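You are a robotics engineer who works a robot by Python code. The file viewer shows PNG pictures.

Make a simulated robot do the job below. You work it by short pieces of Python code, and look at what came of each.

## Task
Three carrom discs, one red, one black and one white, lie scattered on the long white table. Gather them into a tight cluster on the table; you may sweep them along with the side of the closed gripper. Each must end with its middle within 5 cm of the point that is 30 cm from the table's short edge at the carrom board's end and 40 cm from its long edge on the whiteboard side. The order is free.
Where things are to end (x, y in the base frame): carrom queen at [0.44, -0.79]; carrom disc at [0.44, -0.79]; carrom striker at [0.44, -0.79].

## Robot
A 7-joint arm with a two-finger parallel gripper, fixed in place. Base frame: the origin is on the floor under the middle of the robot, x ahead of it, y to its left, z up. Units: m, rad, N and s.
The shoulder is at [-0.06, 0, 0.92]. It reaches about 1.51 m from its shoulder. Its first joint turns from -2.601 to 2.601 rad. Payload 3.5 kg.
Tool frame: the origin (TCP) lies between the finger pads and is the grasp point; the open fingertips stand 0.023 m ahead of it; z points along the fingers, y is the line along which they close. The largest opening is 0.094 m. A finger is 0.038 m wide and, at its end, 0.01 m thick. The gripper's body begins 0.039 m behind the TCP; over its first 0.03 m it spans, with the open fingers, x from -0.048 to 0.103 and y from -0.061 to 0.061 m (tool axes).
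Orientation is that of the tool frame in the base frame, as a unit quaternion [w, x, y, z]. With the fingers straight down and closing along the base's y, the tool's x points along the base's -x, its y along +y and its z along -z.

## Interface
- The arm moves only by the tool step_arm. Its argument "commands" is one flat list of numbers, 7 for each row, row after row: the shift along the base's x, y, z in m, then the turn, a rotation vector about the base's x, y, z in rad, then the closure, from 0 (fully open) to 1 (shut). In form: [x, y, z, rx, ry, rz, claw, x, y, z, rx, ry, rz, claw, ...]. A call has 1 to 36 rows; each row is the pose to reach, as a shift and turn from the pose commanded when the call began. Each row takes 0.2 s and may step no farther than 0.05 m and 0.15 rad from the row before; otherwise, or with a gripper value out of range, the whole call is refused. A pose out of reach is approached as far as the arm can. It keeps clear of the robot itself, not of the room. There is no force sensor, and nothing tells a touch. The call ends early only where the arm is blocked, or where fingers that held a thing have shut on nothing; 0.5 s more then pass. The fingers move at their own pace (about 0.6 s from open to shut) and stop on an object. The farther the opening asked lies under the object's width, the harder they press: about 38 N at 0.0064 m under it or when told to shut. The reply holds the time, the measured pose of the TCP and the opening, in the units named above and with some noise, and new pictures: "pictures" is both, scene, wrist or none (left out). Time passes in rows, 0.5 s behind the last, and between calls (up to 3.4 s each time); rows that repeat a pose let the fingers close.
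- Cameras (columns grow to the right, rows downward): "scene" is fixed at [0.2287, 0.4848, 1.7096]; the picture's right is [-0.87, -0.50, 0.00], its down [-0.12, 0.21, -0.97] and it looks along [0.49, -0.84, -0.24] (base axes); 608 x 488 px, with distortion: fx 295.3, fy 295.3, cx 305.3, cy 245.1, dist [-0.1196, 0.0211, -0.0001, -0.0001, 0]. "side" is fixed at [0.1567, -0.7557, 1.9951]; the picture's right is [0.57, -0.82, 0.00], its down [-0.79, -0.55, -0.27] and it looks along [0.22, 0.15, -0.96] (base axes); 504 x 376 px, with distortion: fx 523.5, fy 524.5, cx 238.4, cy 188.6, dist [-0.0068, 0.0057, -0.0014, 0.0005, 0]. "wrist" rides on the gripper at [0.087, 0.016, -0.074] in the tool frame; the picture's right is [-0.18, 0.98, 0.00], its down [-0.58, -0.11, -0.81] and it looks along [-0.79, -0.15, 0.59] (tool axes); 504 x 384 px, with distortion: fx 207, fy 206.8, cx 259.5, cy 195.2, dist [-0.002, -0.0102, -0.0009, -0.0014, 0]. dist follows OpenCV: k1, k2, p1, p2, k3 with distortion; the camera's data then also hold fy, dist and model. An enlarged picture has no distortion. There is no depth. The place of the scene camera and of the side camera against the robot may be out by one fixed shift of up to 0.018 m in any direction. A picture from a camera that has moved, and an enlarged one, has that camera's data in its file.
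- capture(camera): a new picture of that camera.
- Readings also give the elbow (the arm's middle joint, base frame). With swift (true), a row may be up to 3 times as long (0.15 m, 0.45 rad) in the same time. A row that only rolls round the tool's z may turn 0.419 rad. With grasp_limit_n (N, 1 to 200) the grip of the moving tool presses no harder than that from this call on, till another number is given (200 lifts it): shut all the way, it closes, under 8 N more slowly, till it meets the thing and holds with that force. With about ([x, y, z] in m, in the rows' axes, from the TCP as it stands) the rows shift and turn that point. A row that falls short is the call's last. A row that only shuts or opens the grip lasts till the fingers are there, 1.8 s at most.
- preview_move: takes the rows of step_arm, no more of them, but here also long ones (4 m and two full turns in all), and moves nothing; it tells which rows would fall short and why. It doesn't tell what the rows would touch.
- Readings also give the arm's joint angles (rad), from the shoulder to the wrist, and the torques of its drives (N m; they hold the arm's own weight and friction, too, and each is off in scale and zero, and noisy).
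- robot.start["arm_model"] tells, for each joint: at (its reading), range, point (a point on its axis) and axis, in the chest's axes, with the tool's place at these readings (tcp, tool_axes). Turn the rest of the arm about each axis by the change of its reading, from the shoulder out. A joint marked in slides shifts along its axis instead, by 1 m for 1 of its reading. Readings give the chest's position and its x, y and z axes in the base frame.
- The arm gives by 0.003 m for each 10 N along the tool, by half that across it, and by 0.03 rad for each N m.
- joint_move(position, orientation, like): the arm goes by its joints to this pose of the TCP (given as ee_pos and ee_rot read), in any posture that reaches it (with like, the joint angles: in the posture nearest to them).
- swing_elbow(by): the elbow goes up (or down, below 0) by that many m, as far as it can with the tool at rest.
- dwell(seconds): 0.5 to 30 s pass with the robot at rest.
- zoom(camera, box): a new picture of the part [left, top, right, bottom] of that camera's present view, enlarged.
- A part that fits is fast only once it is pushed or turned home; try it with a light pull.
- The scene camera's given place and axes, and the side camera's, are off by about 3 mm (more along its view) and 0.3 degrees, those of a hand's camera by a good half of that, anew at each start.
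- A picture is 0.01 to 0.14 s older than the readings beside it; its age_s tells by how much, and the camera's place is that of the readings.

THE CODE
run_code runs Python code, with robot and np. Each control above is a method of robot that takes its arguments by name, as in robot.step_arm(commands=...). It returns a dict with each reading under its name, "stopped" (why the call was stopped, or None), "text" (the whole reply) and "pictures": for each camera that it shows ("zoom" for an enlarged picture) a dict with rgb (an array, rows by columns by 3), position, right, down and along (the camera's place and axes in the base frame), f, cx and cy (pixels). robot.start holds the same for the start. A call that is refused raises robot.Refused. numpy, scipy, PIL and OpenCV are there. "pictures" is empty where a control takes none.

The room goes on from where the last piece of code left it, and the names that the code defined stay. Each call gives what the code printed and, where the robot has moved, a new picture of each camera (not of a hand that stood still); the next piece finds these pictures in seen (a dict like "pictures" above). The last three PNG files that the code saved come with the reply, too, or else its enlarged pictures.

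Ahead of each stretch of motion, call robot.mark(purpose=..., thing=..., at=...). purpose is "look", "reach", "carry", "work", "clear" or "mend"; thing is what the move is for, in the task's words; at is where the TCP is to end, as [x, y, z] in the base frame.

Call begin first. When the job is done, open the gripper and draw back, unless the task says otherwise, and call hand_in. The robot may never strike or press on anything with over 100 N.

Request:
begin()

```text
The code runs in /workdir/runs/start0.
time: 0.0
ee_pos: [0.0595, -1.096, 1.1615]
ee_rot: [0.0, 0.0, 1.0, 0.002]
finger_gap: 0.0941
joint angles: [1.461, 1.932, 0.312, 0.325, 0.0, -1.932, -1.461]
joint torques: [1.02, 37.68, 12.48, 9.93, -0.01, -0.07, -0.12]
elbow: [0.0531, -0.9989, 1.3024]
chest position: [-0.0623, -0.0008, 0.9183]
chest axes: [[1.0, -0.0002, 0.0006], [0.0002, 1.0, 0.0016], [-0.0006, -0.0016, 1.0]]
at 0 s; pictures: scene, wrist, side
```

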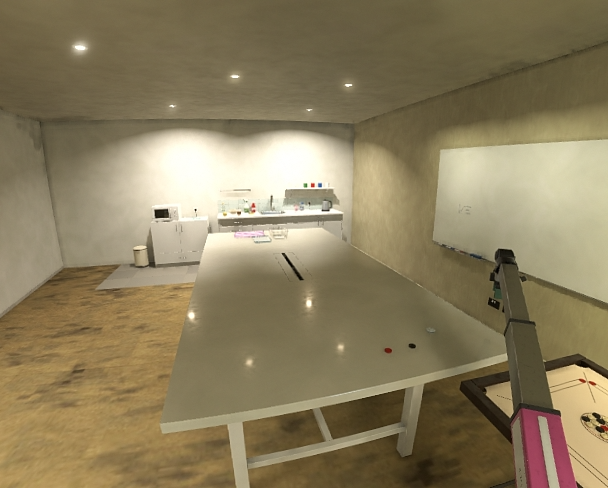

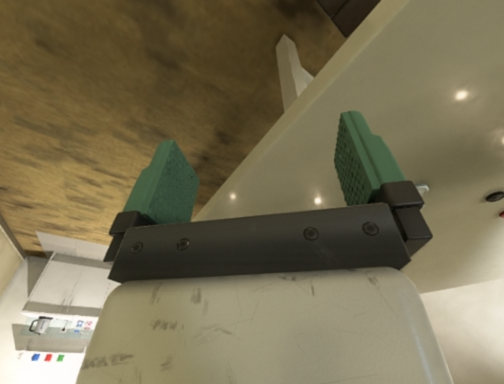

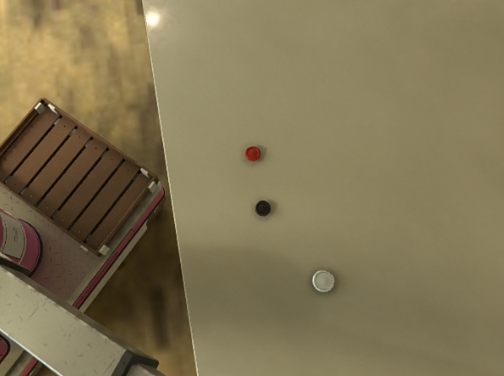

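```python
s=robot.start
for k,v in s.items():
    if k!='pictures': print(k, v)
for c,p in s['pictures'].items():
    print(c,{k:v for k,v in p.items() if k!='rgb'})
z1=robot.zoom(camera='side',box=[220,130,360,310])
z2=robot.zoom(camera='scene',box=[365,300,455,372])
for z in (z1,z2):
    print({k:(v if k!='rgb' else v.shape) for k,v in z['pictures']['zoom'].items()})
```

```text
stopped None
text time: 0.0
ee_pos: [0.0595, -1.096, 1.1615]
ee_rot: [0.0, 0.0, 1.0, 0.002]
finger_gap: 0.0941
joint angles: [1.461, 1.932, 0.312, 0.325, 0.0, -1.932, -1.461]
joint torques: [1.02, 37.68, 12.48, 9.93, -0.01, -0.07, -0.12]
elbow: [0.0531, -0.9989, 1.3024]
chest position: [-0.0623, -0.0008, 0.9183]
chest axes: [[1.0, -0.0002, 0.0006], [0.0002, 1.0, 0.0016], [-0.0006, -0.0016, 1.0]]
time 0.0
ee_pos [0.0595, -1.096, 1.1615]
ee_rot [0.0, 0.0, 1.0, 0.002]
finger_gap 0.0941
joint angles [1.461, 1.932, 0.312, 0.325, 0.0, -1.932, -1.461]
joint torques [1.02, 37.68, 12.48, 9.93, -0.01, -0.07, -0.12]
elbow [0.0531, -0.9989, 1.3024]
chest position [-0.0623, -0.0008, 0.9183]
chest axes [[1.0, -0.0002, 0.0006], [0.0002, 1.0, 0.0016], [-0.0006, -0.0016, 1.0]]
arm_model {'at': [1.46067, 1.93225, 0.31224, 0.32481, -0.00035, -1.93173, -1.46067], 'range': [[-2.56563, 2.56563], [0.66323, 2.40855], [0.0, 0.40143], [0.0, 0.40143], [-2.86234, 2.86234], [-2.00713, 2.00713], [-3.00197, 3.00197]], 'point': [[0.0005, 0.0013, -0.1291], [0.0006, 0.0015, 0.0009], [0.0761, -0.6789, 0.261], [0.1116, -0.9993, 0.3835], [0.1116, -0.9993, 0.3835], [0.1219, -1.0922, 0.4191], [0.1218, -1.0924, 0.3541]], 'axis': [[-0.0006, -0.0016, -1.0], [-0.9939, -0.1099, 0.0008], [0.103, -0.9291, 0.3552], [0.103, -0.9291, 0.3552], [0.103, -0.9291, 0.3552], [-0.994, -0.1098, 0.0012], [-0.0009, -0.0024, -1.0]], 'slides': [False, False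, True, True, False, False, False], 'tcp': [0.1217, -1.0926, 0.2471], 'tool_axes': [[-1.0, 0.0002, 0.0009], [0.0002, 1.0, -0.0024], [-0.0009, -0.0024, -1.0]]}
scene {'position': array([0.2287, 0.4848, 1.7096]), 'right': array([-0.8659, -0.5002,  0.    ]), 'down': array([-0.1218,  0.2108, -0.9699]), 'along': array([ 0.4851, -0.8399, -0.2434]), 'f': 295.3, 'cx': 305.3, 'cy': 245.1, 'fy': 295.3, 'dist': array([-1.196e-01,  2.110e-02, -1.000e-04, -1.000e-04,  0.000e+00]), 'model': 'radial', 'age_s': 0.057}
wrist {'position': array([-0.0266, -1.0815,  1.2369]), 'right': array([1.858e-01, 9.826e-01, 8.000e-04]), 'down': array([ 0.581 , -0.1105,  0.8064]), 'along': array([ 0.7925, -0.1493, -0.5914]), 'f': 207.0, 'cx': 259.5, 'cy': 195.2, 'fy': 206.8, 'dist': array([-0.002 , -0.0102, -0.0009, -0.0014,  0.    ]), 'model': 'radial', 'age_s': 0.051}
side {'position': array([ 0.1567, -0.7557,  1.9951]), 'right': array([ 0.5716, -0.8205,  0.    ]), 'down': array([-0.7903, -0.5505, -0.2691]), 'along': array([ 0.2208,  0.1538, -0.9631]), 'f': 523.5, 'cx': 238.4, 'cy': 188.6, 'fy': 524.5, 'dist': array([-0.0068,  0.0057, -0.0014,  0.0005,  0.    ]), 'model': 'radial', 'age_s': 0.099}
{'position': array([ 0.1567, -0.7557,  1.9951]), 'right': array([ 0.5716, -0.8205,  0.    ]), 'down': array([-0.7903, -0.5505, -0.2691]), 'along': array([ 0.2208,  0.1538, -0.9631]), 'f': 1095.4, 'cx': 143.8, 'cy': 122.3, 'age_s': 0.099, 'rgb': (376, 504, 3)}
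{'position': array([0.2287, 0.4848, 1.7096]), 'right': array([-0.8659, -0.5002,  0.    ]), 'down': array([-0.1218,  0.2108, -0.9699]), 'along': array([ 0.4851, -0.8399, -0.2434]), 'f': 1823.4, 'cx': -370.7, 'cy': -341.9, 'age_s': 0.057, 'rgb': (486, 608, 3)}
at 0 s; pictures: 002_zoom.png, 003_zoom.png
```

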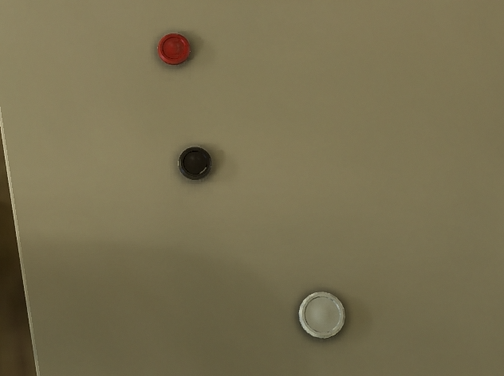

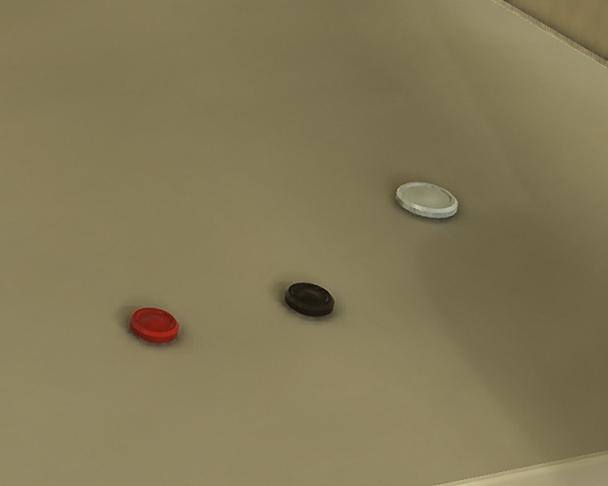

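```python
import cv2
from PIL import Image
def ray(p,u,v):
    if 'dist' in p and p.get('dist') is not None:
        K=np.array([[p['f'],0,p['cx']],[0,p.get('fy',p['f']),p['cy']],[0,0,1]])
        x,y=cv2.undistortPoints(np.array([[[u,v]]],float),K,np.array(p['dist']))[0,0]
    else:
        x=(u-p['cx'])/p['f']; y=(v-p['cy'])/p['f']
    d=x*np.array(p['right'])+y*np.array(p['down'])+np.array(p['along'])
    return np.array(p['position']),d/np.linalg.norm(d)
def tri(rays):
    A=np.zeros((3,3));b=np.zeros(3)
    for o,d in rays:
        M=np.eye(3)-np.outer(d,d);A+=M;b+=M@o
    X=np.linalg.solve(A,b)
    return X,[np.linalg.norm(np.cross(X-o,d)) for o,d in rays]
def onz(r,z):
    o,d=r; return o+d*(z-o[2])/d[2]
def proj(p,X):
    d=np.array(X)-p['position']; x=d@p['right']/(d@p['along']); y=d@p['down']/(d@p['along'])
    if 'dist' in p:
        k1,k2,p1,p2,k3=p['dist']; r2=x*x+y*y; f=1+k1*r2+k2*r2**2+k3*r2**3
        x,y=x*f+2*p1*x*y+p2*(r2+2*x*x), y*f+p1*(r2+2*y*y)+2*p2*x*y
    return np.array([p['cx']+p['f']*x,p['cy']+p.get('fy',p['f'])*y])
a=z1['pictures']['zoom'];b=z2['pictures']['zoom']
for n,pa,pb in [('red',(174,48.5),(154.5,324)),('black',(195,163),(309,298)),('white',(321.5,314.5),(426.5,199))]:
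    print(n,tri([ray(a,*pa),ray(b,*pb)]))
z3=robot.zoom(camera='wrist',box=[404,160,504,236])
z4=robot.zoom(camera='side',box=[216,140,316,220])
z5=robot.zoom(camera='side',box=[283,250,363,310])
```

```text
red (array([ 0.45608397, -0.58023787,  1.00872335]), [np.float64(0.002981192012134891), np.float64(0.0029811920121350674)])
black (array([ 0.37501945, -0.65944703,  1.00882781]), [np.float64(0.0027197519807433206), np.float64(0.0027197519807433445)])
white (array([ 0.32441637, -0.82965827,  1.00923659]), [np.float64(0.0028697715950629604), np.float64(0.0028697715950629717)])
at 0 s; pictures: 004_zoom.png, 005_zoom.png, 006_zoom.png
```

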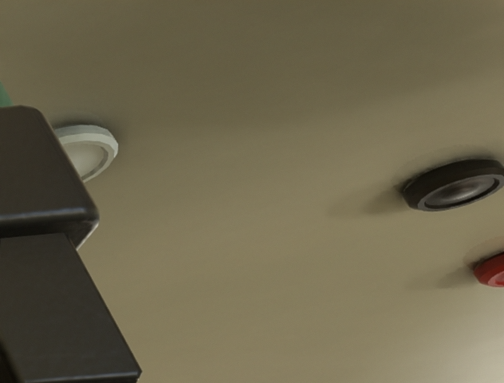

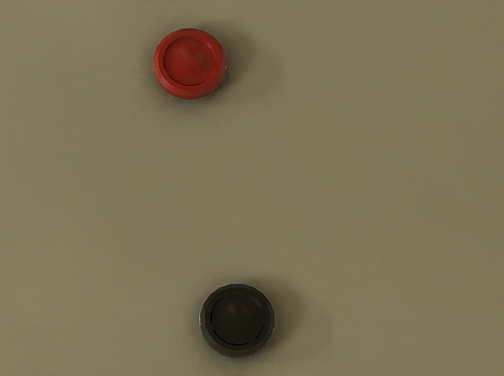

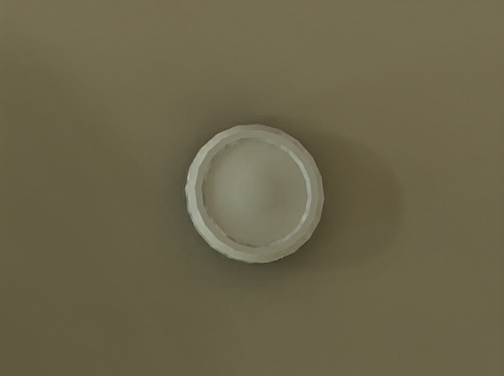

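```python
z6=robot.zoom(camera='scene',box=[455,245,545,325])
z7=robot.zoom(camera='wrist',box=[300,95,450,225])
z8=robot.zoom(camera='wrist',box=[90,125,230,235])
w=z3['pictures']['zoom']
r=ray(w,456,185)
for z in (0.99,1.0,1.008,1.02): print(z,onz(r,z))
sc=s['pictures']['scene']
for uv in [(161,424),(507,354),(208,234),(323,229),(480,322)]: print(uv,onz(ray(sc,*uv),1.003))
sd=s['pictures']['side']
for uv in [(143,0),(197,375)]: print(uv,onz(ray(sd,*uv),1.003))
```

```text
0.99 [ 0.40341217 -0.6576277   0.99      ]
1.0 [ 0.38599572 -0.67479547  1.        ]
1.008 [ 0.37206256 -0.68852969  1.008     ]
1.02 [ 0.35116282 -0.70913102  1.02      ]
(161, 424) [0.92263491 0.13226495 1.003     ]
(507, 354) [ 0.00194516 -0.77751562  1.003     ]
(208, 234) [ 2.89416197 -1.84553765  1.003     ]
(323, 229) [ 1.86018941 -2.78486004  1.003     ]
(480, 322) [ 0.10633353 -1.03191006  1.003     ]
(143, 0) [ 0.61543746 -0.18170656  1.003     ]
(197, 375) [ 0.05733127 -0.73438359  1.003     ]
at 0 s; pictures: 007_zoom.png, 008_zoom.png, 009_zoom.png
```

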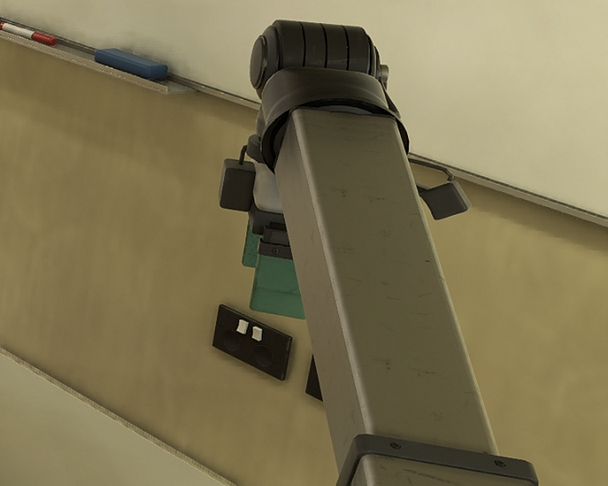

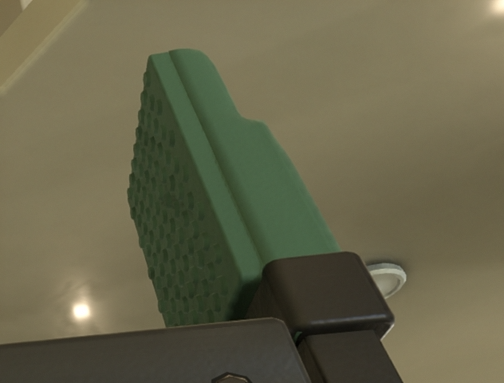

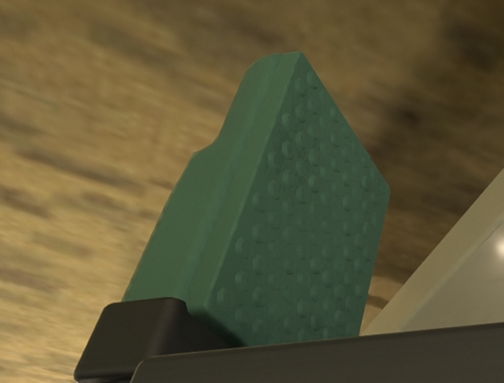

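```python
from scipy.spatial.transform import Rotation as R
rs=[robot.capture(camera='wrist') for i in range(8)]
print(rs[0]['text'])
for r in rs: print(r.get('ee_pos'),r.get('ee_rot'),r['pictures']['wrist']['position'],r['pictures']['wrist']['along'])
def ease(n):
    t=np.arange(1,n+1)/n
    return t*t*(3-2*t)
cur=np.array([0.0595,-1.096,1.1615]); yaw=0.0
def rows_for(P,Y,cl=1.0):
    out=[]
    for i,(p,y) in enumerate(zip(P,Y)):
        c=cl[i] if hasattr(cl,'__len__') else cl
        out+=list(np.array(p)-cur)+[0,0,y-yaw,c]
    return [float(x) for x in out]
goal=np.array([0.262,-0.868,1.085]); gy=np.radians(-76)
e=ease(14)
P=[cur+(goal-cur)*t for t in e]; Y=[gy*t for t in e]
print(robot.preview_move(commands=rows_for(P,Y))['text'])
```

```text
taken
None None [-0.0266 -1.0815  1.2369] [ 0.7925 -0.1493 -0.5914]
None None [-0.0266 -1.0815  1.2369] [ 0.7925 -0.1493 -0.5914]
None None [-0.0266 -1.0815  1.2369] [ 0.7925 -0.1493 -0.5914]
None None [-0.0266 -1.0815  1.2369] [ 0.7925 -0.1493 -0.5914]
None None [-0.0266 -1.0815  1.2369] [ 0.7925 -0.1493 -0.5914]
None None [-0.0266 -1.0815  1.2369] [ 0.7925 -0.1493 -0.5914]
None None [-0.0266 -1.0815  1.2369] [ 0.7925 -0.1493 -0.5914]
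None None [-0.0266 -1.0815  1.2369] [ 0.7925 -0.1493 -0.5914]
would fall short: row 8, 9, 10, 11, 12, 13, 14 (row 8: the arm would meet the robot's body; short by 0.03 m and 0.122 rad; no clear posture reaches the last pose from here; it does with the tool turned by [-0.14, -0.227, 0.0] rad about the base axes)
at 0 s; pictures: scene, wrist, side
```

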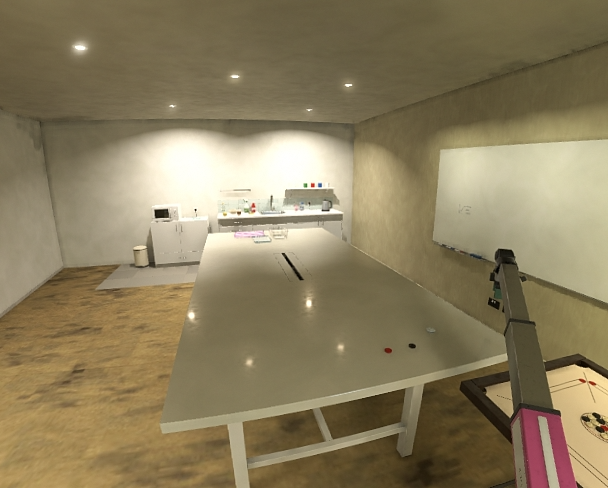

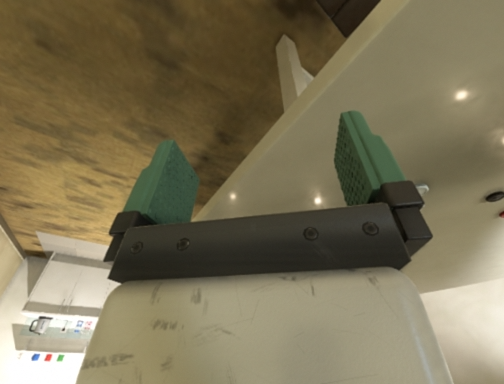

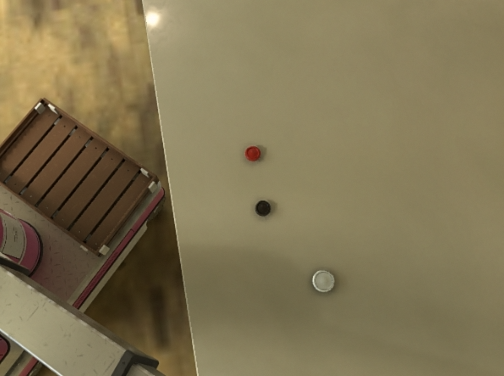

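```python
W=[([0.262,-0.868,1.085],98),([0.29,-0.848,1.028],102),([0.408,-0.82,1.028],104),([0.39,-0.82,1.06],100),
   ([0.37,-0.63,1.06],20),([0.37,-0.63,1.028],20),([0.415,-0.755,1.028],20),([0.41,-0.74,1.06],20),([0.468,-0.55,1.06],-3),([0.468,-0.55,1.028],-3),([0.458,-0.755,1.028],-3),([0.458,-0.73,1.12],-3)]
for n in range(1,len(W)+1):
    try:
        print(n,robot.preview_move(commands=rows_for([w[0] for w in W[:n]],[np.radians(w[1]) for w in W[:n]]))['text'])
    except Exception as ex: print(n,ex)
```

```text
1 every row is in reach
2 every row is in reach
3 every row is in reach
4 every row is in reach
5 every row is in reach
6 every row is in reach
7 every row is in reach
8 every row is in reach
9 every row is in reach
10 every row is in reach
11 every row is in reach
12 every row is in reach
at 0 s; pictures: scene, wrist, side
```

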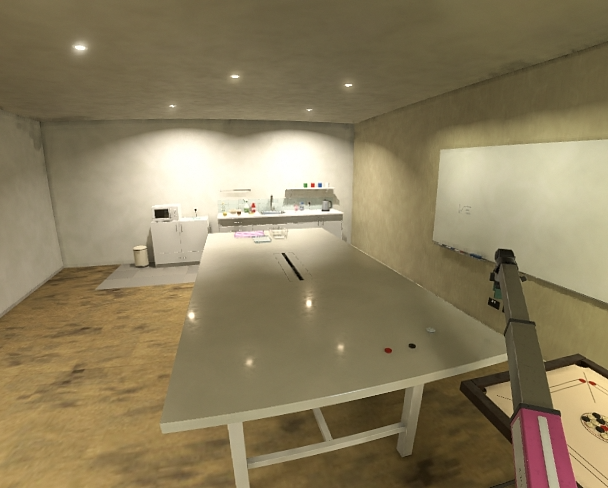

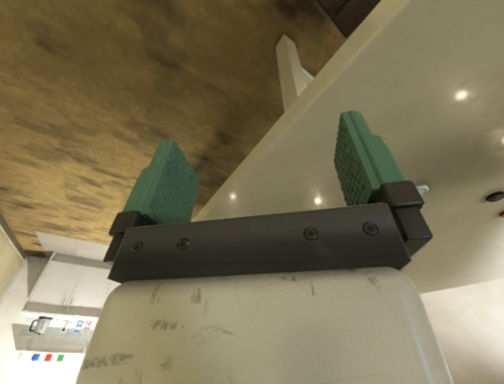

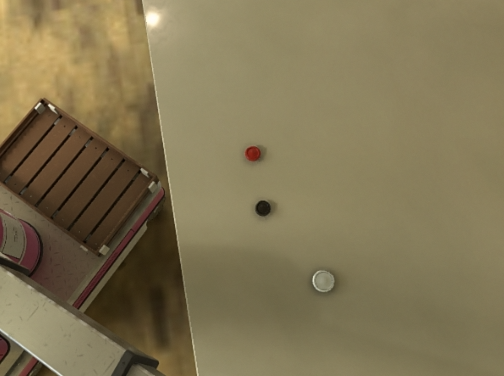

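```python
def trap(n,k=3):
    v=np.minimum(np.minimum(np.arange(1,n+1),np.arange(n,0,-1)),k).astype(float)
    return np.cumsum(v)/v.sum()
log=[]
def go(P,Y,cl=1.0,**kw):
    global cur,yaw
    r=robot.step_arm(commands=rows_for(P,Y,cl),**kw)
    cur=np.array(P[-1],float); yaw=float(Y[-1]); log.append(r)
    print(r['text']); print('cmd',cur,np.degrees(yaw),'stopped',r['stopped'])
    return r
goal=np.array([0.277,-0.856,1.078]); gy=np.radians(100)
e=trap(14)
P=[cur+(goal-cur)*t for t in e]; Y=[gy*t for t in e]
pv=robot.preview_move(commands=rows_for(P,Y))['text']; print(pv)
if 'every row' in pv:
    robot.mark(purpose='reach',thing='white carrom disc (striker)',at=goal.tolist())
    r1=go(P,Y)
```

```text
every row is in reach
time: 4.0
ee_pos: [0.2772, -0.8551, 1.0806]
ee_rot: [0.001, 0.766, -0.643, 0.0]
finger_gap: 0.0002
joint angles: [1.192, 1.92, 0.213, 0.225, -0.003, -1.916, -2.937]
joint torques: [-0.4, 30.94, 11.98, 9.66, 0.0, -0.11, -0.16]
elbow: [0.2453, -0.7683, 1.221]
joints allow a turn about the tool's z of: [2.269, 0.0]
chest position: [-0.0622, -0.0004, 0.9184]
chest axes: [[1.0, 0.0, 0.0005], [0.0, 1.0, 0.0012], [-0.0005, -0.0012, 1.0]]
cmd [ 0.277 -0.856  1.078] 100.0 stopped None
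at 4 s; pictures: scene, wrist, side
```

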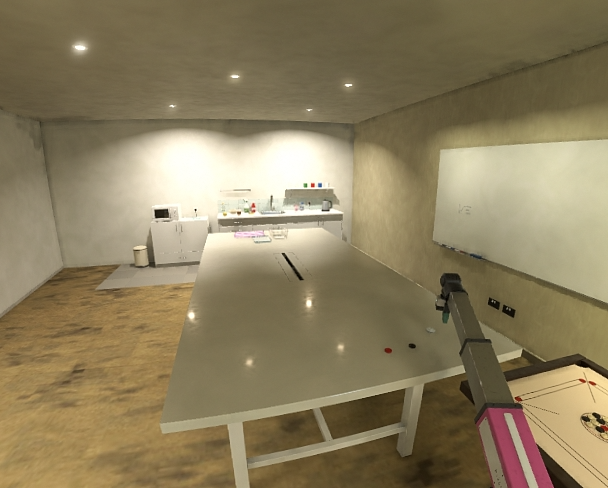

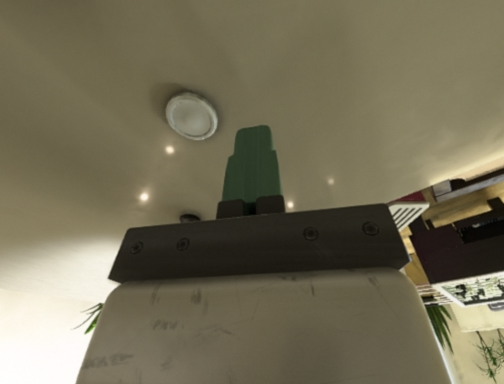

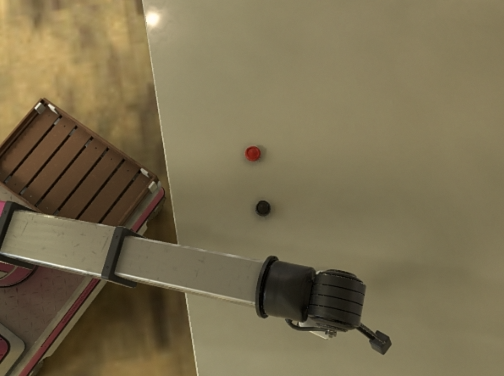

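```python
y1=robot.zoom(camera='wrist',box=[150,80,290,186])['pictures']['zoom']
y2=robot.zoom(camera='wrist',box=[150,185,234,249])['pictures']['zoom']
y3=robot.zoom(camera='scene',box=[378,290,468,362])['pictures']['zoom']
for y in (y1,y2,y3): print({k:v for k,v in y.items() if k!='rgb'})
```

```text
{'position': array([ 0.2772, -0.9448,  1.1565]), 'right': array([-9.999e-01,  1.220e-02,  8.000e-04]), 'down': array([0.0079, 0.5941, 0.8043]), 'along': array([ 0.0093,  0.8043, -0.5942]), 'f': 744.2, 'cx': 393.8, 'cy': 415.4, 'age_s': 0.03}
{'position': array([ 0.2772, -0.9448,  1.1565]), 'right': array([-9.999e-01,  1.220e-02,  8.000e-04]), 'down': array([0.0079, 0.5941, 0.8043]), 'along': array([ 0.0093,  0.8043, -0.5942]), 'f': 1234.6, 'cx': 654.2, 'cy': 60.6, 'age_s': 0.03}
{'position': array([0.2287, 0.4848, 1.7096]), 'right': array([-0.8659, -0.5002,  0.    ]), 'down': array([-0.1218,  0.2108, -0.9699]), 'along': array([ 0.4851, -0.8399, -0.2434]), 'f': 1813.6, 'cx': -451.2, 'cy': -276.7, 'age_s': 0.103}
at 4 s; pictures: 036_zoom.png, 037_zoom.png, 038_zoom.png
```

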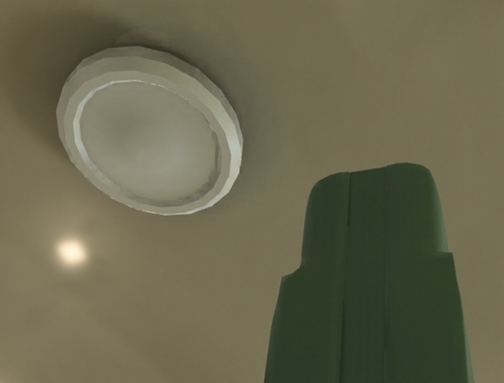

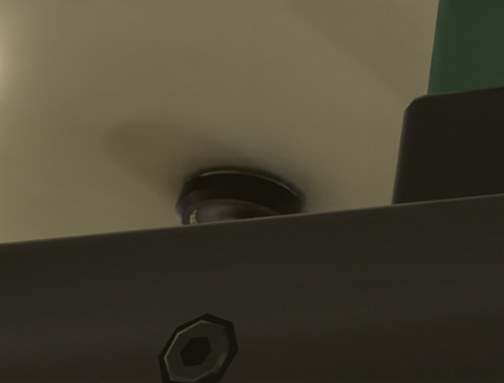

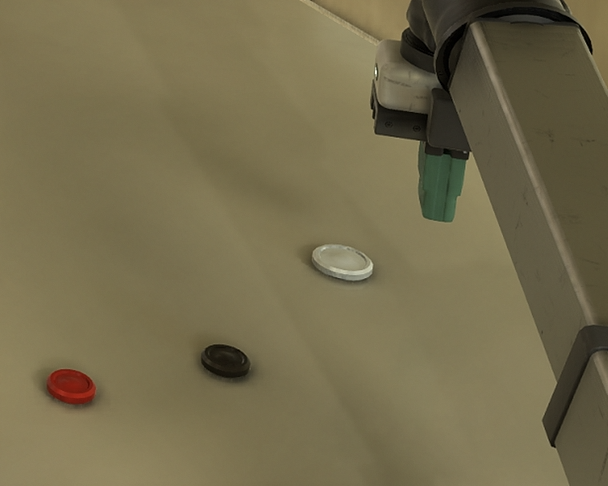

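```python
def circ(P):
    P=np.array(P)[:,:2];A=np.c_[2*P,np.ones(len(P))];c=np.linalg.lstsq(A,(P**2).sum(1),rcond=None)[0]
    r=np.sqrt(c[2]+c[0]**2+c[1]**2);return c[:2],r,np.std(np.linalg.norm(P-c[:2],axis=1))
ring=[(74,122),(83,100),(110,82),(140,81),(175,92),(205,114),(223,145),(224,170),(212,193),(185,205),(160,205),(125,194),(95,170),(77,143)]
for z in (0.995,1.0,1.005,1.01,1.015): print(z,circ([onz(ray(y1,*p),z) for p in ring]))
Z5=z5['pictures']['zoom'];Z4=z4['pictures']['zoom']
print(circ([onz(ray(Z5,*p),1.009) for p in [(202,193),(313,194),(257,138),(257,249)]]))
print(circ([onz(ray(Z5,*p),1.005) for p in [(185,193),(325,194),(255,124),(255,263)]]))
print(circ([onz(ray(Z4,*p),1.005) for p in [(153,64),(227,64),(190,28),(190,100)]]))
print(circ([onz(ray(Z4,*p),1.005) for p in [(200,320),(275,320),(238,283),(238,358)]]))
def Rm(q): return R.from_quat([q[1],q[2],q[3],q[0]]).as_matrix()
T=np.array(r1['ee_pos']);M=Rm(r1['ee_rot'])
for x in (-.019,.019):
    for y in (-.01,0,.01):
        X=T+M@[x,y,0.023]; print(x,y,X.round(4),proj(y3,X).round(1),proj(y1,X).round(1))
def up(p,box,k,name):
    im=Image.fromarray(p['rgb']).crop(box); im.resize((im.width*k,im.height*k),Image.BICUBIC).save(name)
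up(y1,(40,30,260,230),4,'a.png');up(Z5,(170,110,340,280),5,'b.png');up(y3,(300,130,480,300),5,'c.png')
```

```text
0.995 (array([ 0.3378521 , -0.83757958]), np.float64(0.017579805861124204), np.float64(0.0003174299481992106))
1.0 (array([ 0.33597433, -0.8408991 ]), np.float64(0.01703553942578711), np.float64(0.00030760239562339047))
1.005 (array([ 0.33409656, -0.84421861]), np.float64(0.01649127299047489), np.float64(0.0002977748430475596))
1.01 (array([ 0.33221878, -0.84753813]), np.float64(0.015947006555141363), np.float64(0.00028794729047169676))
1.015 (array([ 0.33034101, -0.85085765]), np.float64(0.015402740119802284), np.float64(0.00027811973789588454))
(array([ 0.32754175, -0.83102535]), np.float64(0.01644004747668375), np.float64(7.429483601330542e-05))
(array([ 0.32784677, -0.83068983]), np.float64(0.020746182835744625), np.float64(0.0001692525440023144))
(array([ 0.45979599, -0.5798596 ]), np.float64(0.01594096825294443), np.float64(0.00023165017723527452))
(array([ 0.3786977 , -0.65921128]), np.float64(0.01567947105976922), np.float64(0.000214350267602206))
-0.019 -0.01 [ 0.2837 -0.8347  1.0576] [407.3 210.6] [367.2 344.2]
-0.019 0 [ 0.2739 -0.8364  1.0576] [422.7 213. ] [417.1 337.9]
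-0.019 0.01 [ 0.264  -0.8382  1.0576] [438.2 215.4] [468.  331.4]
0.019 -0.01 [ 0.2903 -0.8721  1.0576] [402.7 185.9] [315.8 185.5]
0.019 0 [ 0.2805 -0.8738  1.0576] [417.7 188.2] [377.9 175.5]
0.019 0.01 [ 0.2706 -0.8756  1.0576] [432.8 190.5] [441.6 165.2]
at 4 s; pictures: a.png, b.png, c.png
```

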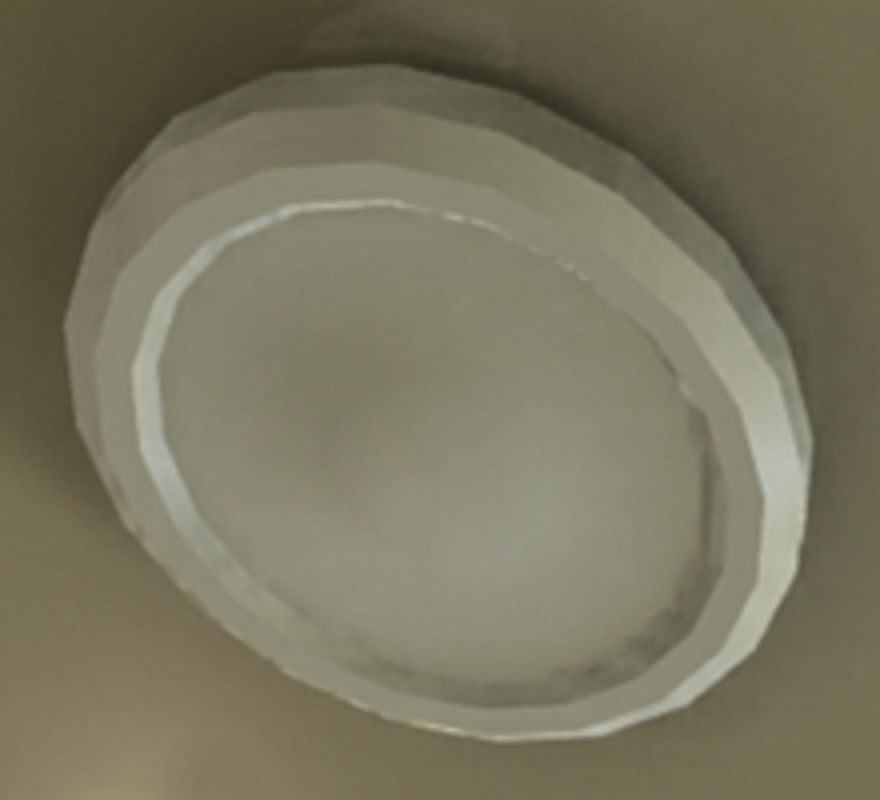

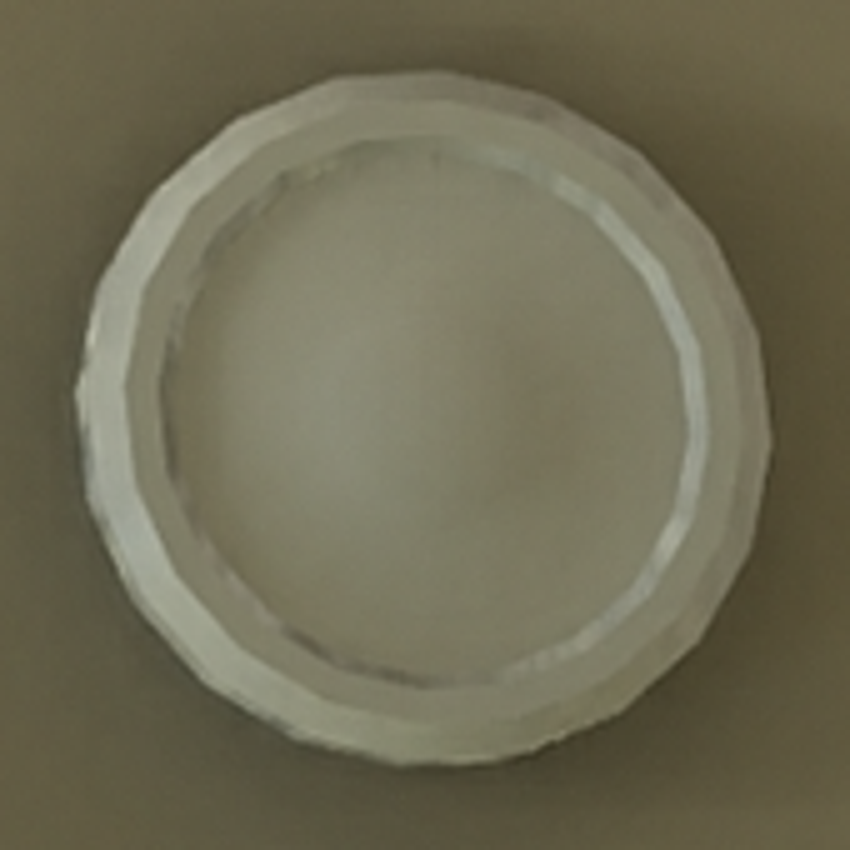

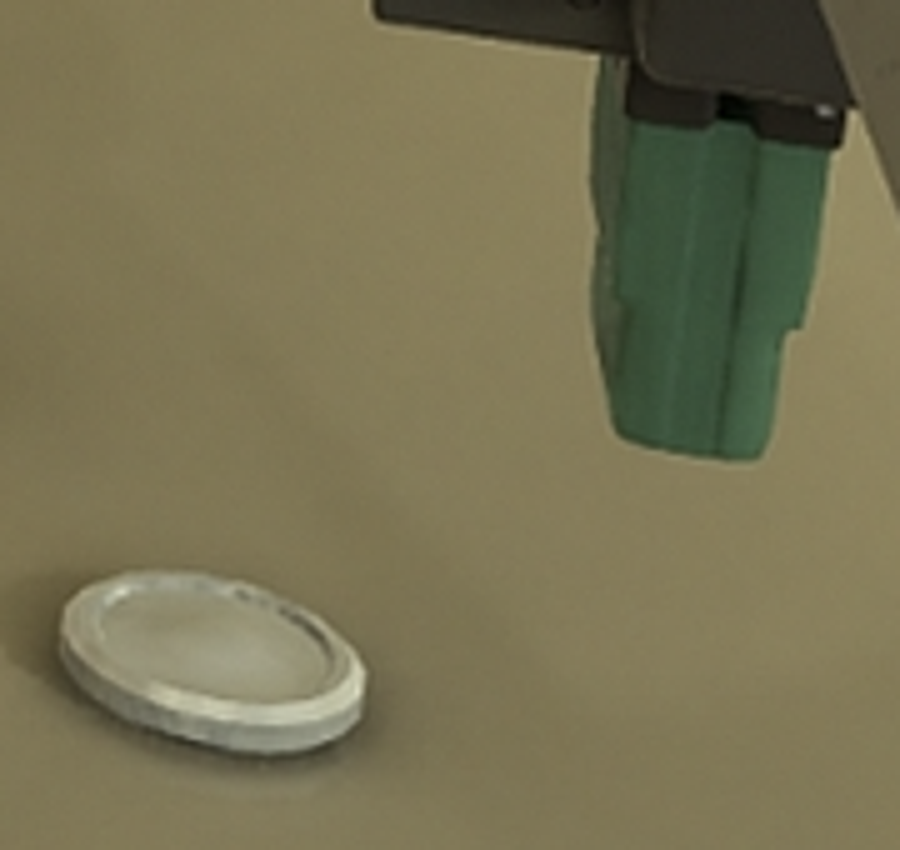

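```python
eq=[(65,325),(78,425),(165,148),(243,113),(340,102),(445,113),(548,152),(645,218),(725,298),(778,388),(804,480),(800,570),(760,650),(690,707),(600,737),(497,742)]
eq=[(40+(u+.5)/4-.5,30+(v+.5)/4-.5) for u,v in eq]
for z in (0.995,1.0,1.005): print('equator',z,circ([onz(ray(y1,*p),z) for p in eq]))
inn=[(133,365),(155,293),(208,238),(288,204),(385,198),(483,222),(578,268),(655,336),(708,415),(727,497),(718,575),(676,645),(607,690),(520,706),(172,530),(139,447)]
inn=[(40+(u+.5)/4-.5,30+(v+.5)/4-.5) for u,v in inn]
for z in (1.0,1.005): print('inner',z,circ([onz(ray(y1,*p),z) for p in inn]))
low=[(172,118),(272,71),(392,65),(515,92),(633,157),(725,247),(787,345),(813,443)]
low=[(40+(u+.5)/4-.5,30+(v+.5)/4-.5) for u,v in low]
for z in (0.995,1.0): print('low',z,circ([onz(ray(y1,*p),z) for p in low]))
o=[(76,392),(98,290),(158,192),(240,117),(338,75),(442,70),(545,95),(638,153),(713,238),(758,338),(773,443),(752,548),(698,640),(612,712),(510,757),(400,766),(295,741),(203,682),(132,597),(87,495)]
print('side outer',circ([onz(ray(Z5,170+(u+.5)/5-.5,110+(v+.5)/5-.5),1.006) for u,v in o]))
from scipy.optimize import least_squares
def pc(p,X,dp,dr):
    q=dict(p);Q=R.from_rotvec(dr).as_matrix();q['position']=p['position']+dp
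    for k in('right','down','along'):q[k]=Q@p[k]
    return proj(q,X)
cw=proj(y1,np.r_[circ([onz(ray(y1,*p),1.004) for p in inn])[0],1.004])
def res(x):
    sh=x[:3];e=x[3:21].reshape(6,3);zt=x[21];D=[np.r_[x[22+2*i:24+2*i],zt] for i in range(3)]
    o=[sh/0.012,e[0]/.003,e[1]/.004,e[2]/.003,e[3]/.004,e[4]/.0015,e[5]/.003]
    for X,uv in zip(D,[(71.5,383),(226,358),(342.7,259.5)]): o.append((pc(y3,X,sh+e[0],e[1])-uv)/1)
    o.append((pc(y3,T+M@[-.018,0,.023],sh+e[0],e[1])-(438,220.3))/1.2)
    for X,p,uv in zip(D,[Z4,Z4,Z5],[(190.5,61),(238.5,317.5),(256.5,191.7)]): o.append((pc(p,X,sh+e[2],e[3])-uv)/1.5)
    o.append((pc(y1,D[2],e[4],e[5])-cw)/2)
    o.append((pc(y2,D[1],e[4],e[5])-(241,222))/[3,8])
    o.append((proj(w,D[1])-(459,191))/8)
    return np.concatenate(o)
x0=np.r_[np.zeros(21),1.005,.46,-.59,.38,-.67,.33,-.84]
f=least_squares(res,x0,x_scale=.003);C=np.linalg.inv(f.jac.T@f.jac)
print(f.x[:3],f.x[21:],np.sqrt(np.diag(C))[21:],f.cost); print(f.fun.round(1))
```

```text
equator 0.995 (array([ 0.33775836, -0.83883413]), np.float64(0.021834967690088865), np.float64(0.00013333171203032575))
equator 1.0 (array([ 0.33588348, -0.8421148 ]), np.float64(0.021158962498443498), np.float64(0.00012920379524921301))
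equator 1.005 (array([ 0.33400861, -0.84539548]), np.float64(0.02048295730679352), np.float64(0.00012507587846809836))
inner 1.0 (array([ 0.33670969, -0.84096325]), np.float64(0.017141303656197586), np.float64(0.00011915987049325837))
inner 1.005 (array([ 0.33480843, -0.84428072]), np.float64(0.016593658171963326), np.float64(0.00011535284587685551))
low 0.995 (array([ 0.3363291 , -0.84158578]), np.float64(0.02129011046747317), np.float64(7.296697387540002e-05))
low 1.0 (array([ 0.33449847, -0.84478126]), np.float64(0.02063097392045795), np.float64(7.070793443655609e-05))
side outer (array([ 0.32761126, -0.83041289]), np.float64(0.02066252811774056), np.float64(0.00016404345201355704))
[ 0.00632804 -0.01331653 -0.00346908] [ 1.005281    0.46430082 -0.59551541  0.38317805 -0.67488741  0.33290153
 -0.84609608] [0.00104732 0.00128396 0.00181916 0.00098558 0.00156413 0.00085676
 0.00136306] 4.228667836190779
[ 0.5 -1.1 -0.3  0.3 -0.   0.1 -0.  -0.5  0.5 -0.2 -0.3 -0.1 -0.4  0.2
  0.4 -0.8 -0.5 -0.5 -0.1  0.2 -0.4  0.2  0.1 -0.3 -0.2 -0.5  0.   0.6
  0.1  0.1 -0.2 -0.3  0.7  0.2 -0.3  0.7 -0.3 -0.7  0.3  1.3  0.1]
at 4 s; pictures: none, as the robot has not moved
```

```python
goal=np.array([0.295,-0.857,1.0195]); gy=np.radians(102)
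e=trap(6,3)
P=[cur+(goal-cur)*np.array([1-(1-t)**2,1-(1-t)**2,t]) for t in e]; Y=[yaw+(gy-yaw)*t for t in e]
pv=robot.preview_move(commands=rows_for(P,Y))['text']; print(pv)
if 'every row' in pv:
    robot.mark(purpose='reach',thing='white carrom disc (striker)',at=goal.tolist())
    r2=go(P,Y)
    u1=robot.zoom(camera='wrist',box=[150,90,318,218])['pictures']['zoom']
    u3=robot.zoom(camera='scene',box=[378,290,468,362])['pictures']['zoom']
    print(u1['position'])
```

```text
every row is in reach
time: 5.5
ee_pos: [0.2966, -0.8567, 1.0231]
ee_rot: [0.0, 0.776, -0.631, 0.0]
finger_gap: 0.0002
joint angles: [1.175, 1.861, 0.208, 0.218, 0.0, -1.861, -2.951]
joint torques: [2.05, 28.76, 9.64, 7.77, -0.08, -0.1, -0.24]
elbow: [0.2591, -0.7688, 1.1715]
joints allow a turn about the tool's z of: [5.934, 0.0]
chest position: [-0.0622, -0.0004, 0.9184]
chest axes: [[1.0, 0.0, 0.0005], [0.0, 1.0, 0.0011], [-0.0005, -0.0011, 1.0]]
cmd [ 0.295  -0.857   1.0195] 102.0 stopped None
[ 0.2981 -0.9452  1.0977]
at 6 s; pictures: scene, wrist, side, 041_zoom.png, 042_zoom.png
```

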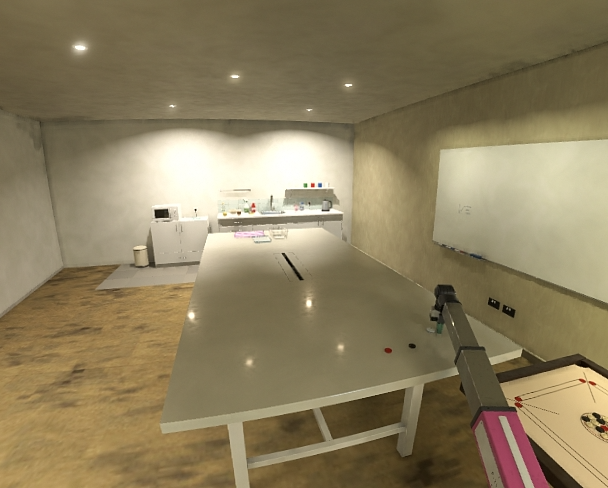

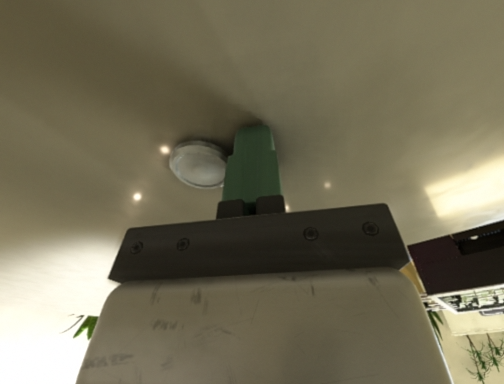

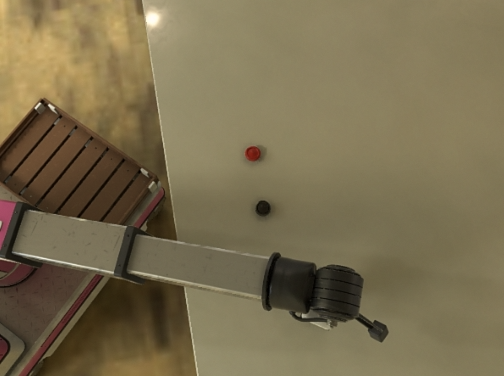

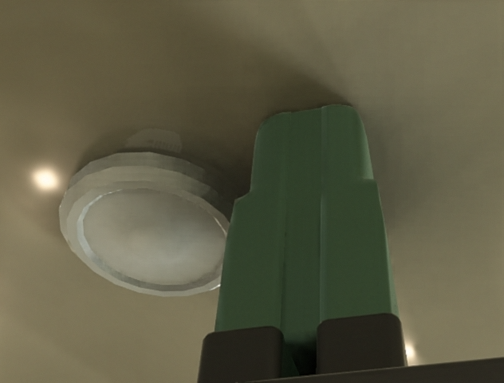

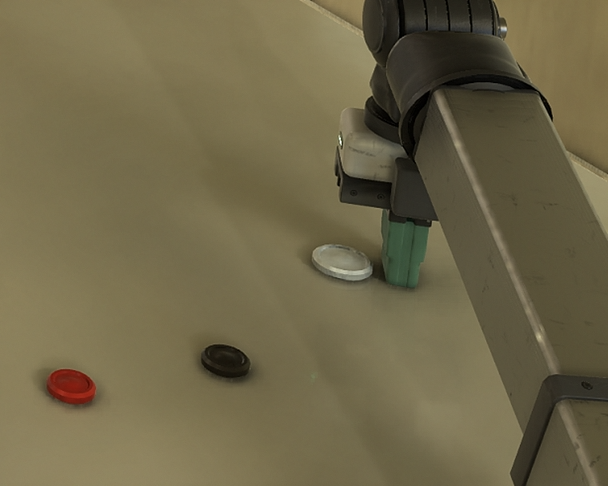

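```python
im=cv2.resize(u1['rgb'][90:310,40:390].copy(),None,fx=3,fy=3,interpolation=cv2.INTER_CUBIC)
eq2=[(59,211),(68,188),(86,174),(112,167),(143,166),(176,172),(206,185),(61,233),(78,259),(105,279),(135,292),(167,297),(196,294)]
for z in (1.002,1.004,1.006): print(z,circ([onz(ray(u1,*p),z) for p in eq2]))
for z,rr in ((1.0037,.02066),(0.9998,.02066),(1.0055,.0165)):
    for t in np.linspace(0,6.28,60):
        p=proj(u1,[0.3345+rr*np.cos(t),-0.8446+rr*np.sin(t),z]); cv2.circle(im,(int((p[0]-40+.5)*3),int((p[1]-90+.5)*3)),1,(255,0,0),-1)
Image.fromarray(im).save('a.png')
```

```text
1.002 (array([ 0.33464908, -0.84230229]), np.float64(0.02112566312614751), np.float64(0.00021022887089079938))
1.004 (array([ 0.33388525, -0.84445272]), np.float64(0.02068416546418171), np.float64(0.0002058353730665331))
1.006 (array([ 0.33312142, -0.84660314]), np.float64(0.020242667802200773), np.float64(0.00020144187524227854))
at 6 s; pictures: a.png
```

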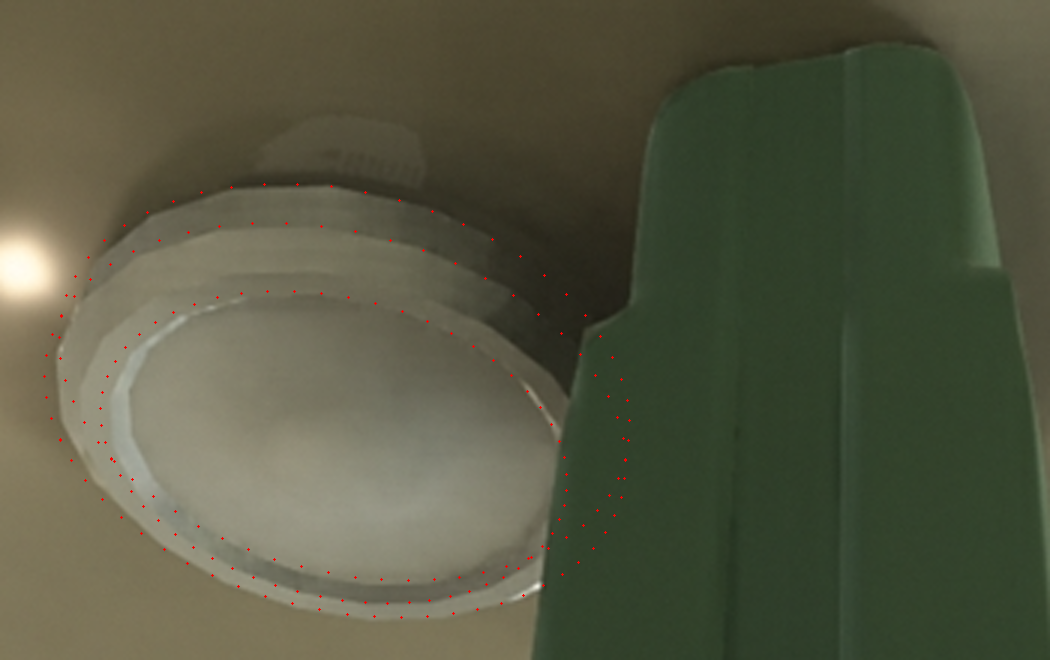

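```python
goal=np.array([0.408,-0.8225,1.019]); gy=np.radians(107.5)
e=trap(14,3)
P=[cur+(goal-cur)*np.array([t,t,min(1,t*8)]) for t in e]; Y=[yaw+(gy-yaw)*min(1,t*1.15) for t in e]
pv=robot.preview_move(commands=rows_for(P,Y))['text']; print(pv)
if 'every row' in pv:
    robot.mark(purpose='work',thing='white carrom disc (striker)',at=goal.tolist())
    r3=go(P,Y)
    u1=robot.zoom(camera='wrist',box=[150,90,318,218])['pictures']['zoom']
    u3=robot.zoom(camera='scene',box=[370,295,460,367])['pictures']['zoom']
    print(u1['position'])
```

```text
every row is in reach
time: 8.6
ee_pos: [0.4078, -0.822, 1.0225]
ee_rot: [0.0, 0.806, -0.592, 0.0]
finger_gap: 0.0002
joint angles: [1.051, 1.855, 0.216, 0.229, -0.002, -1.855, -2.925]
joint torques: [-5.7, 26.92, 10.77, 8.19, 0.96, 0.03, -0.18]
elbow: [0.3643, -0.7347, 1.169]
joints allow a turn about the tool's z of: [5.934, 0.0]
chest position: [-0.0604, 0.0008, 0.9191]
chest axes: [[1.0, -0.0001, 0.0006], [0.0001, 1.0, 0.001], [-0.0006, -0.001, 1.0]]
cmd [ 0.408  -0.8225  1.019 ] 107.5 stopped None
[ 0.419  -0.9103  1.0974]
at 9 s; pictures: scene, wrist, side, 046_zoom.png, 047_zoom.png
```

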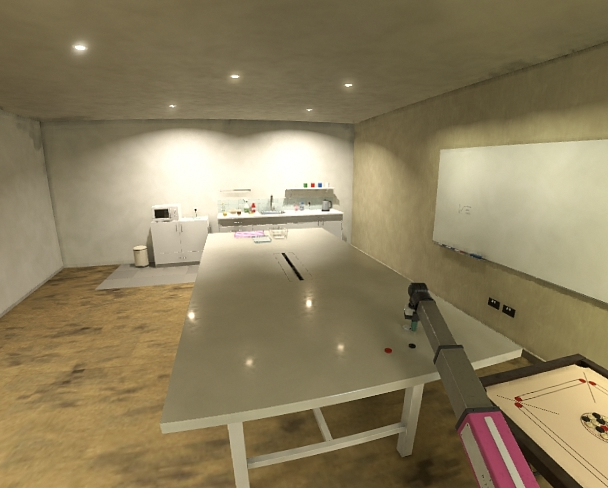

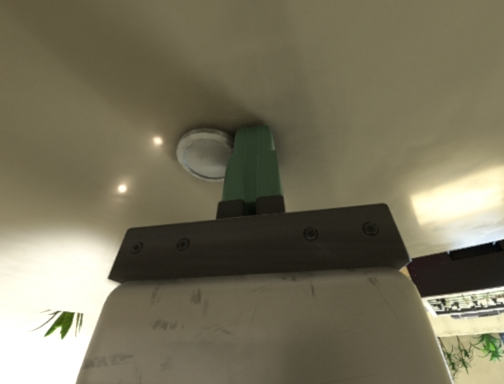

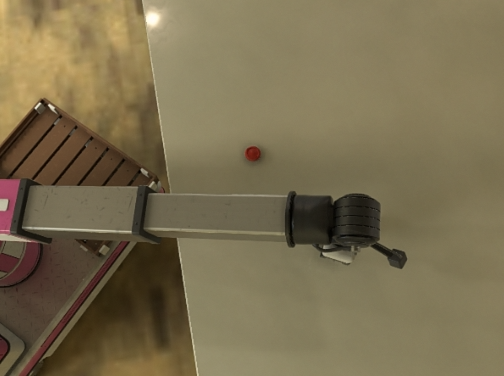

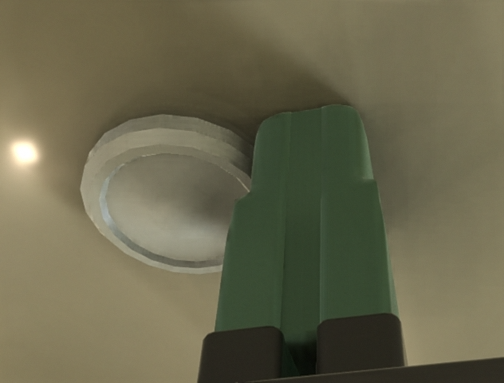

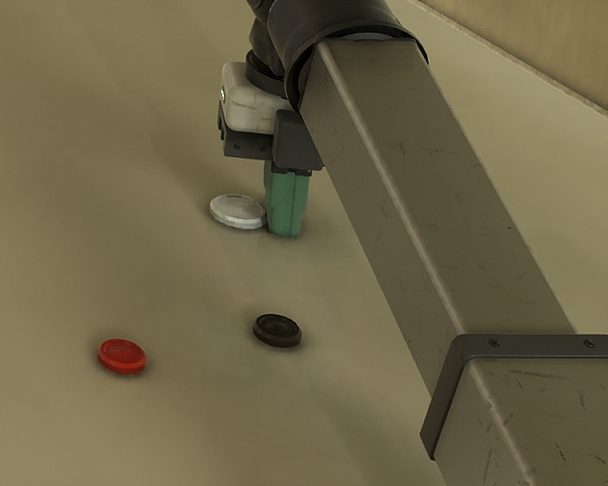

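```python
eq3=[(80,186),(88,155),(108,139),(134,130),(163,128),(195,132),(227,145),(84,210),(101,234),(128,254),(160,268),(194,273)]
for z in (1.002,1.004,1.006): print(z,circ([onz(ray(u1,*p),z) for p in eq3]))
sh=f.x[:3];E=f.x[3:21].reshape(6,3)
def fix(p,cam):
    i=0 if cam=='scene' else 2
    q=dict(p);Q=R.from_rotvec(E[i+1]).as_matrix();q['position']=p['position']+sh+E[i]
    for k in('right','down','along'):q[k]=Q@p[k]
    return q
for uv in [(238,208.5),(277.5,327.5),(122,353)]: print(onz(ray(fix(u3,'scene'),*uv),1.0053))
```

```text
1.002 (array([ 0.43897972, -0.81515933]), np.float64(0.020725431516226436), np.float64(0.00016252880572060585))
1.004 (array([ 0.43856086, -0.81715389]), np.float64(0.02029093609662074), np.float64(0.00015912149323173835))
1.006 (array([ 0.43814199, -0.81914845]), np.float64(0.019856440676968238), np.float64(0.0001557141807428404))
[ 0.4370492  -0.81892164  1.0053    ]
[ 0.38323237 -0.67530885  1.0053    ]
[ 0.46459738 -0.5957327   1.0053    ]
at 9 s; pictures: none, as the robot has not moved
```

```python
ZP=1.0215
def hop(goal,gy,back,n,h=0.032):
    # rise while easing back from the disc, cross over, and come down behind the next
    p0=cur.copy();P=[];Y=[]
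    e=np.r_[0,trap(n-3,3),1,1]
    zs=np.r_[0.3,0.7,0.93,np.ones(n-7),0.9,0.6,0.22,0]
    for i,(t,zz) in enumerate(zip(e,zs)):
        a=p0+np.r_[back,0]
        p=a+(goal-a)*t; p[2]+=h*zz
        P.append(p);Y.append(yaw+(gy-yaw)*t)
    return P,Y
blk=np.array([0.3833,-0.675]); bt=np.array([0.4225,-0.781]); db=(bt-blk)/np.linalg.norm(bt-blk)
off=np.array([0.0005,0.0005])
goal=np.r_[blk-0.038*db-off,ZP]; gy=np.arctan2(db[1],db[0])+np.pi/2
P,Y=hop(goal,gy,np.array([-0.005,-0.0015]),16)
pv=robot.preview_move(commands=rows_for(P,Y))['text']; print(pv)
if 'every row' in pv:
    robot.mark(purpose='reach',thing='black carrom disc',at=goal.tolist())
    r4=go(P,Y)
    u1=robot.zoom(camera='wrist',box=[150,90,318,218])['pictures']['zoom']
    u3=robot.zoom(camera='scene',box=[370,295,460,367])['pictures']['zoom']
    print(u1['position'],proj(u1,np.r_[blk,1.006]))
```

```text
every row is in reach
time: 12.7
ee_pos: [0.3703, -0.6391, 1.0233]
ee_rot: [0.001, -0.175, 0.985, -0.001]
finger_gap: 0.0002
joint angles: [0.976, 1.916, 0.134, 0.143, -0.002, -1.911, -1.328]
joint torques: [1.01, 26.19, 12.32, 9.79, 0.03, -0.03, -0.17]
elbow: [0.3207, -0.5581, 1.1626]
joints allow a turn about the tool's z of: [0.524, -1.571]
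chest position: [-0.0602, 0.0009, 0.9191]
chest axes: [[1.0, 0.0, 0.0004], [0.0, 1.0, 0.0009], [-0.0004, -0.0009, 1.0]]
cmd [ 0.36961958 -0.63985906  1.0215    ] 20.294964352762847 stopped None
[ 0.2838 -0.6547  1.0966] [155.86727326 232.84486097]
at 13 s; pictures: scene, wrist, side, 051_zoom.png, 052_zoom.png
```

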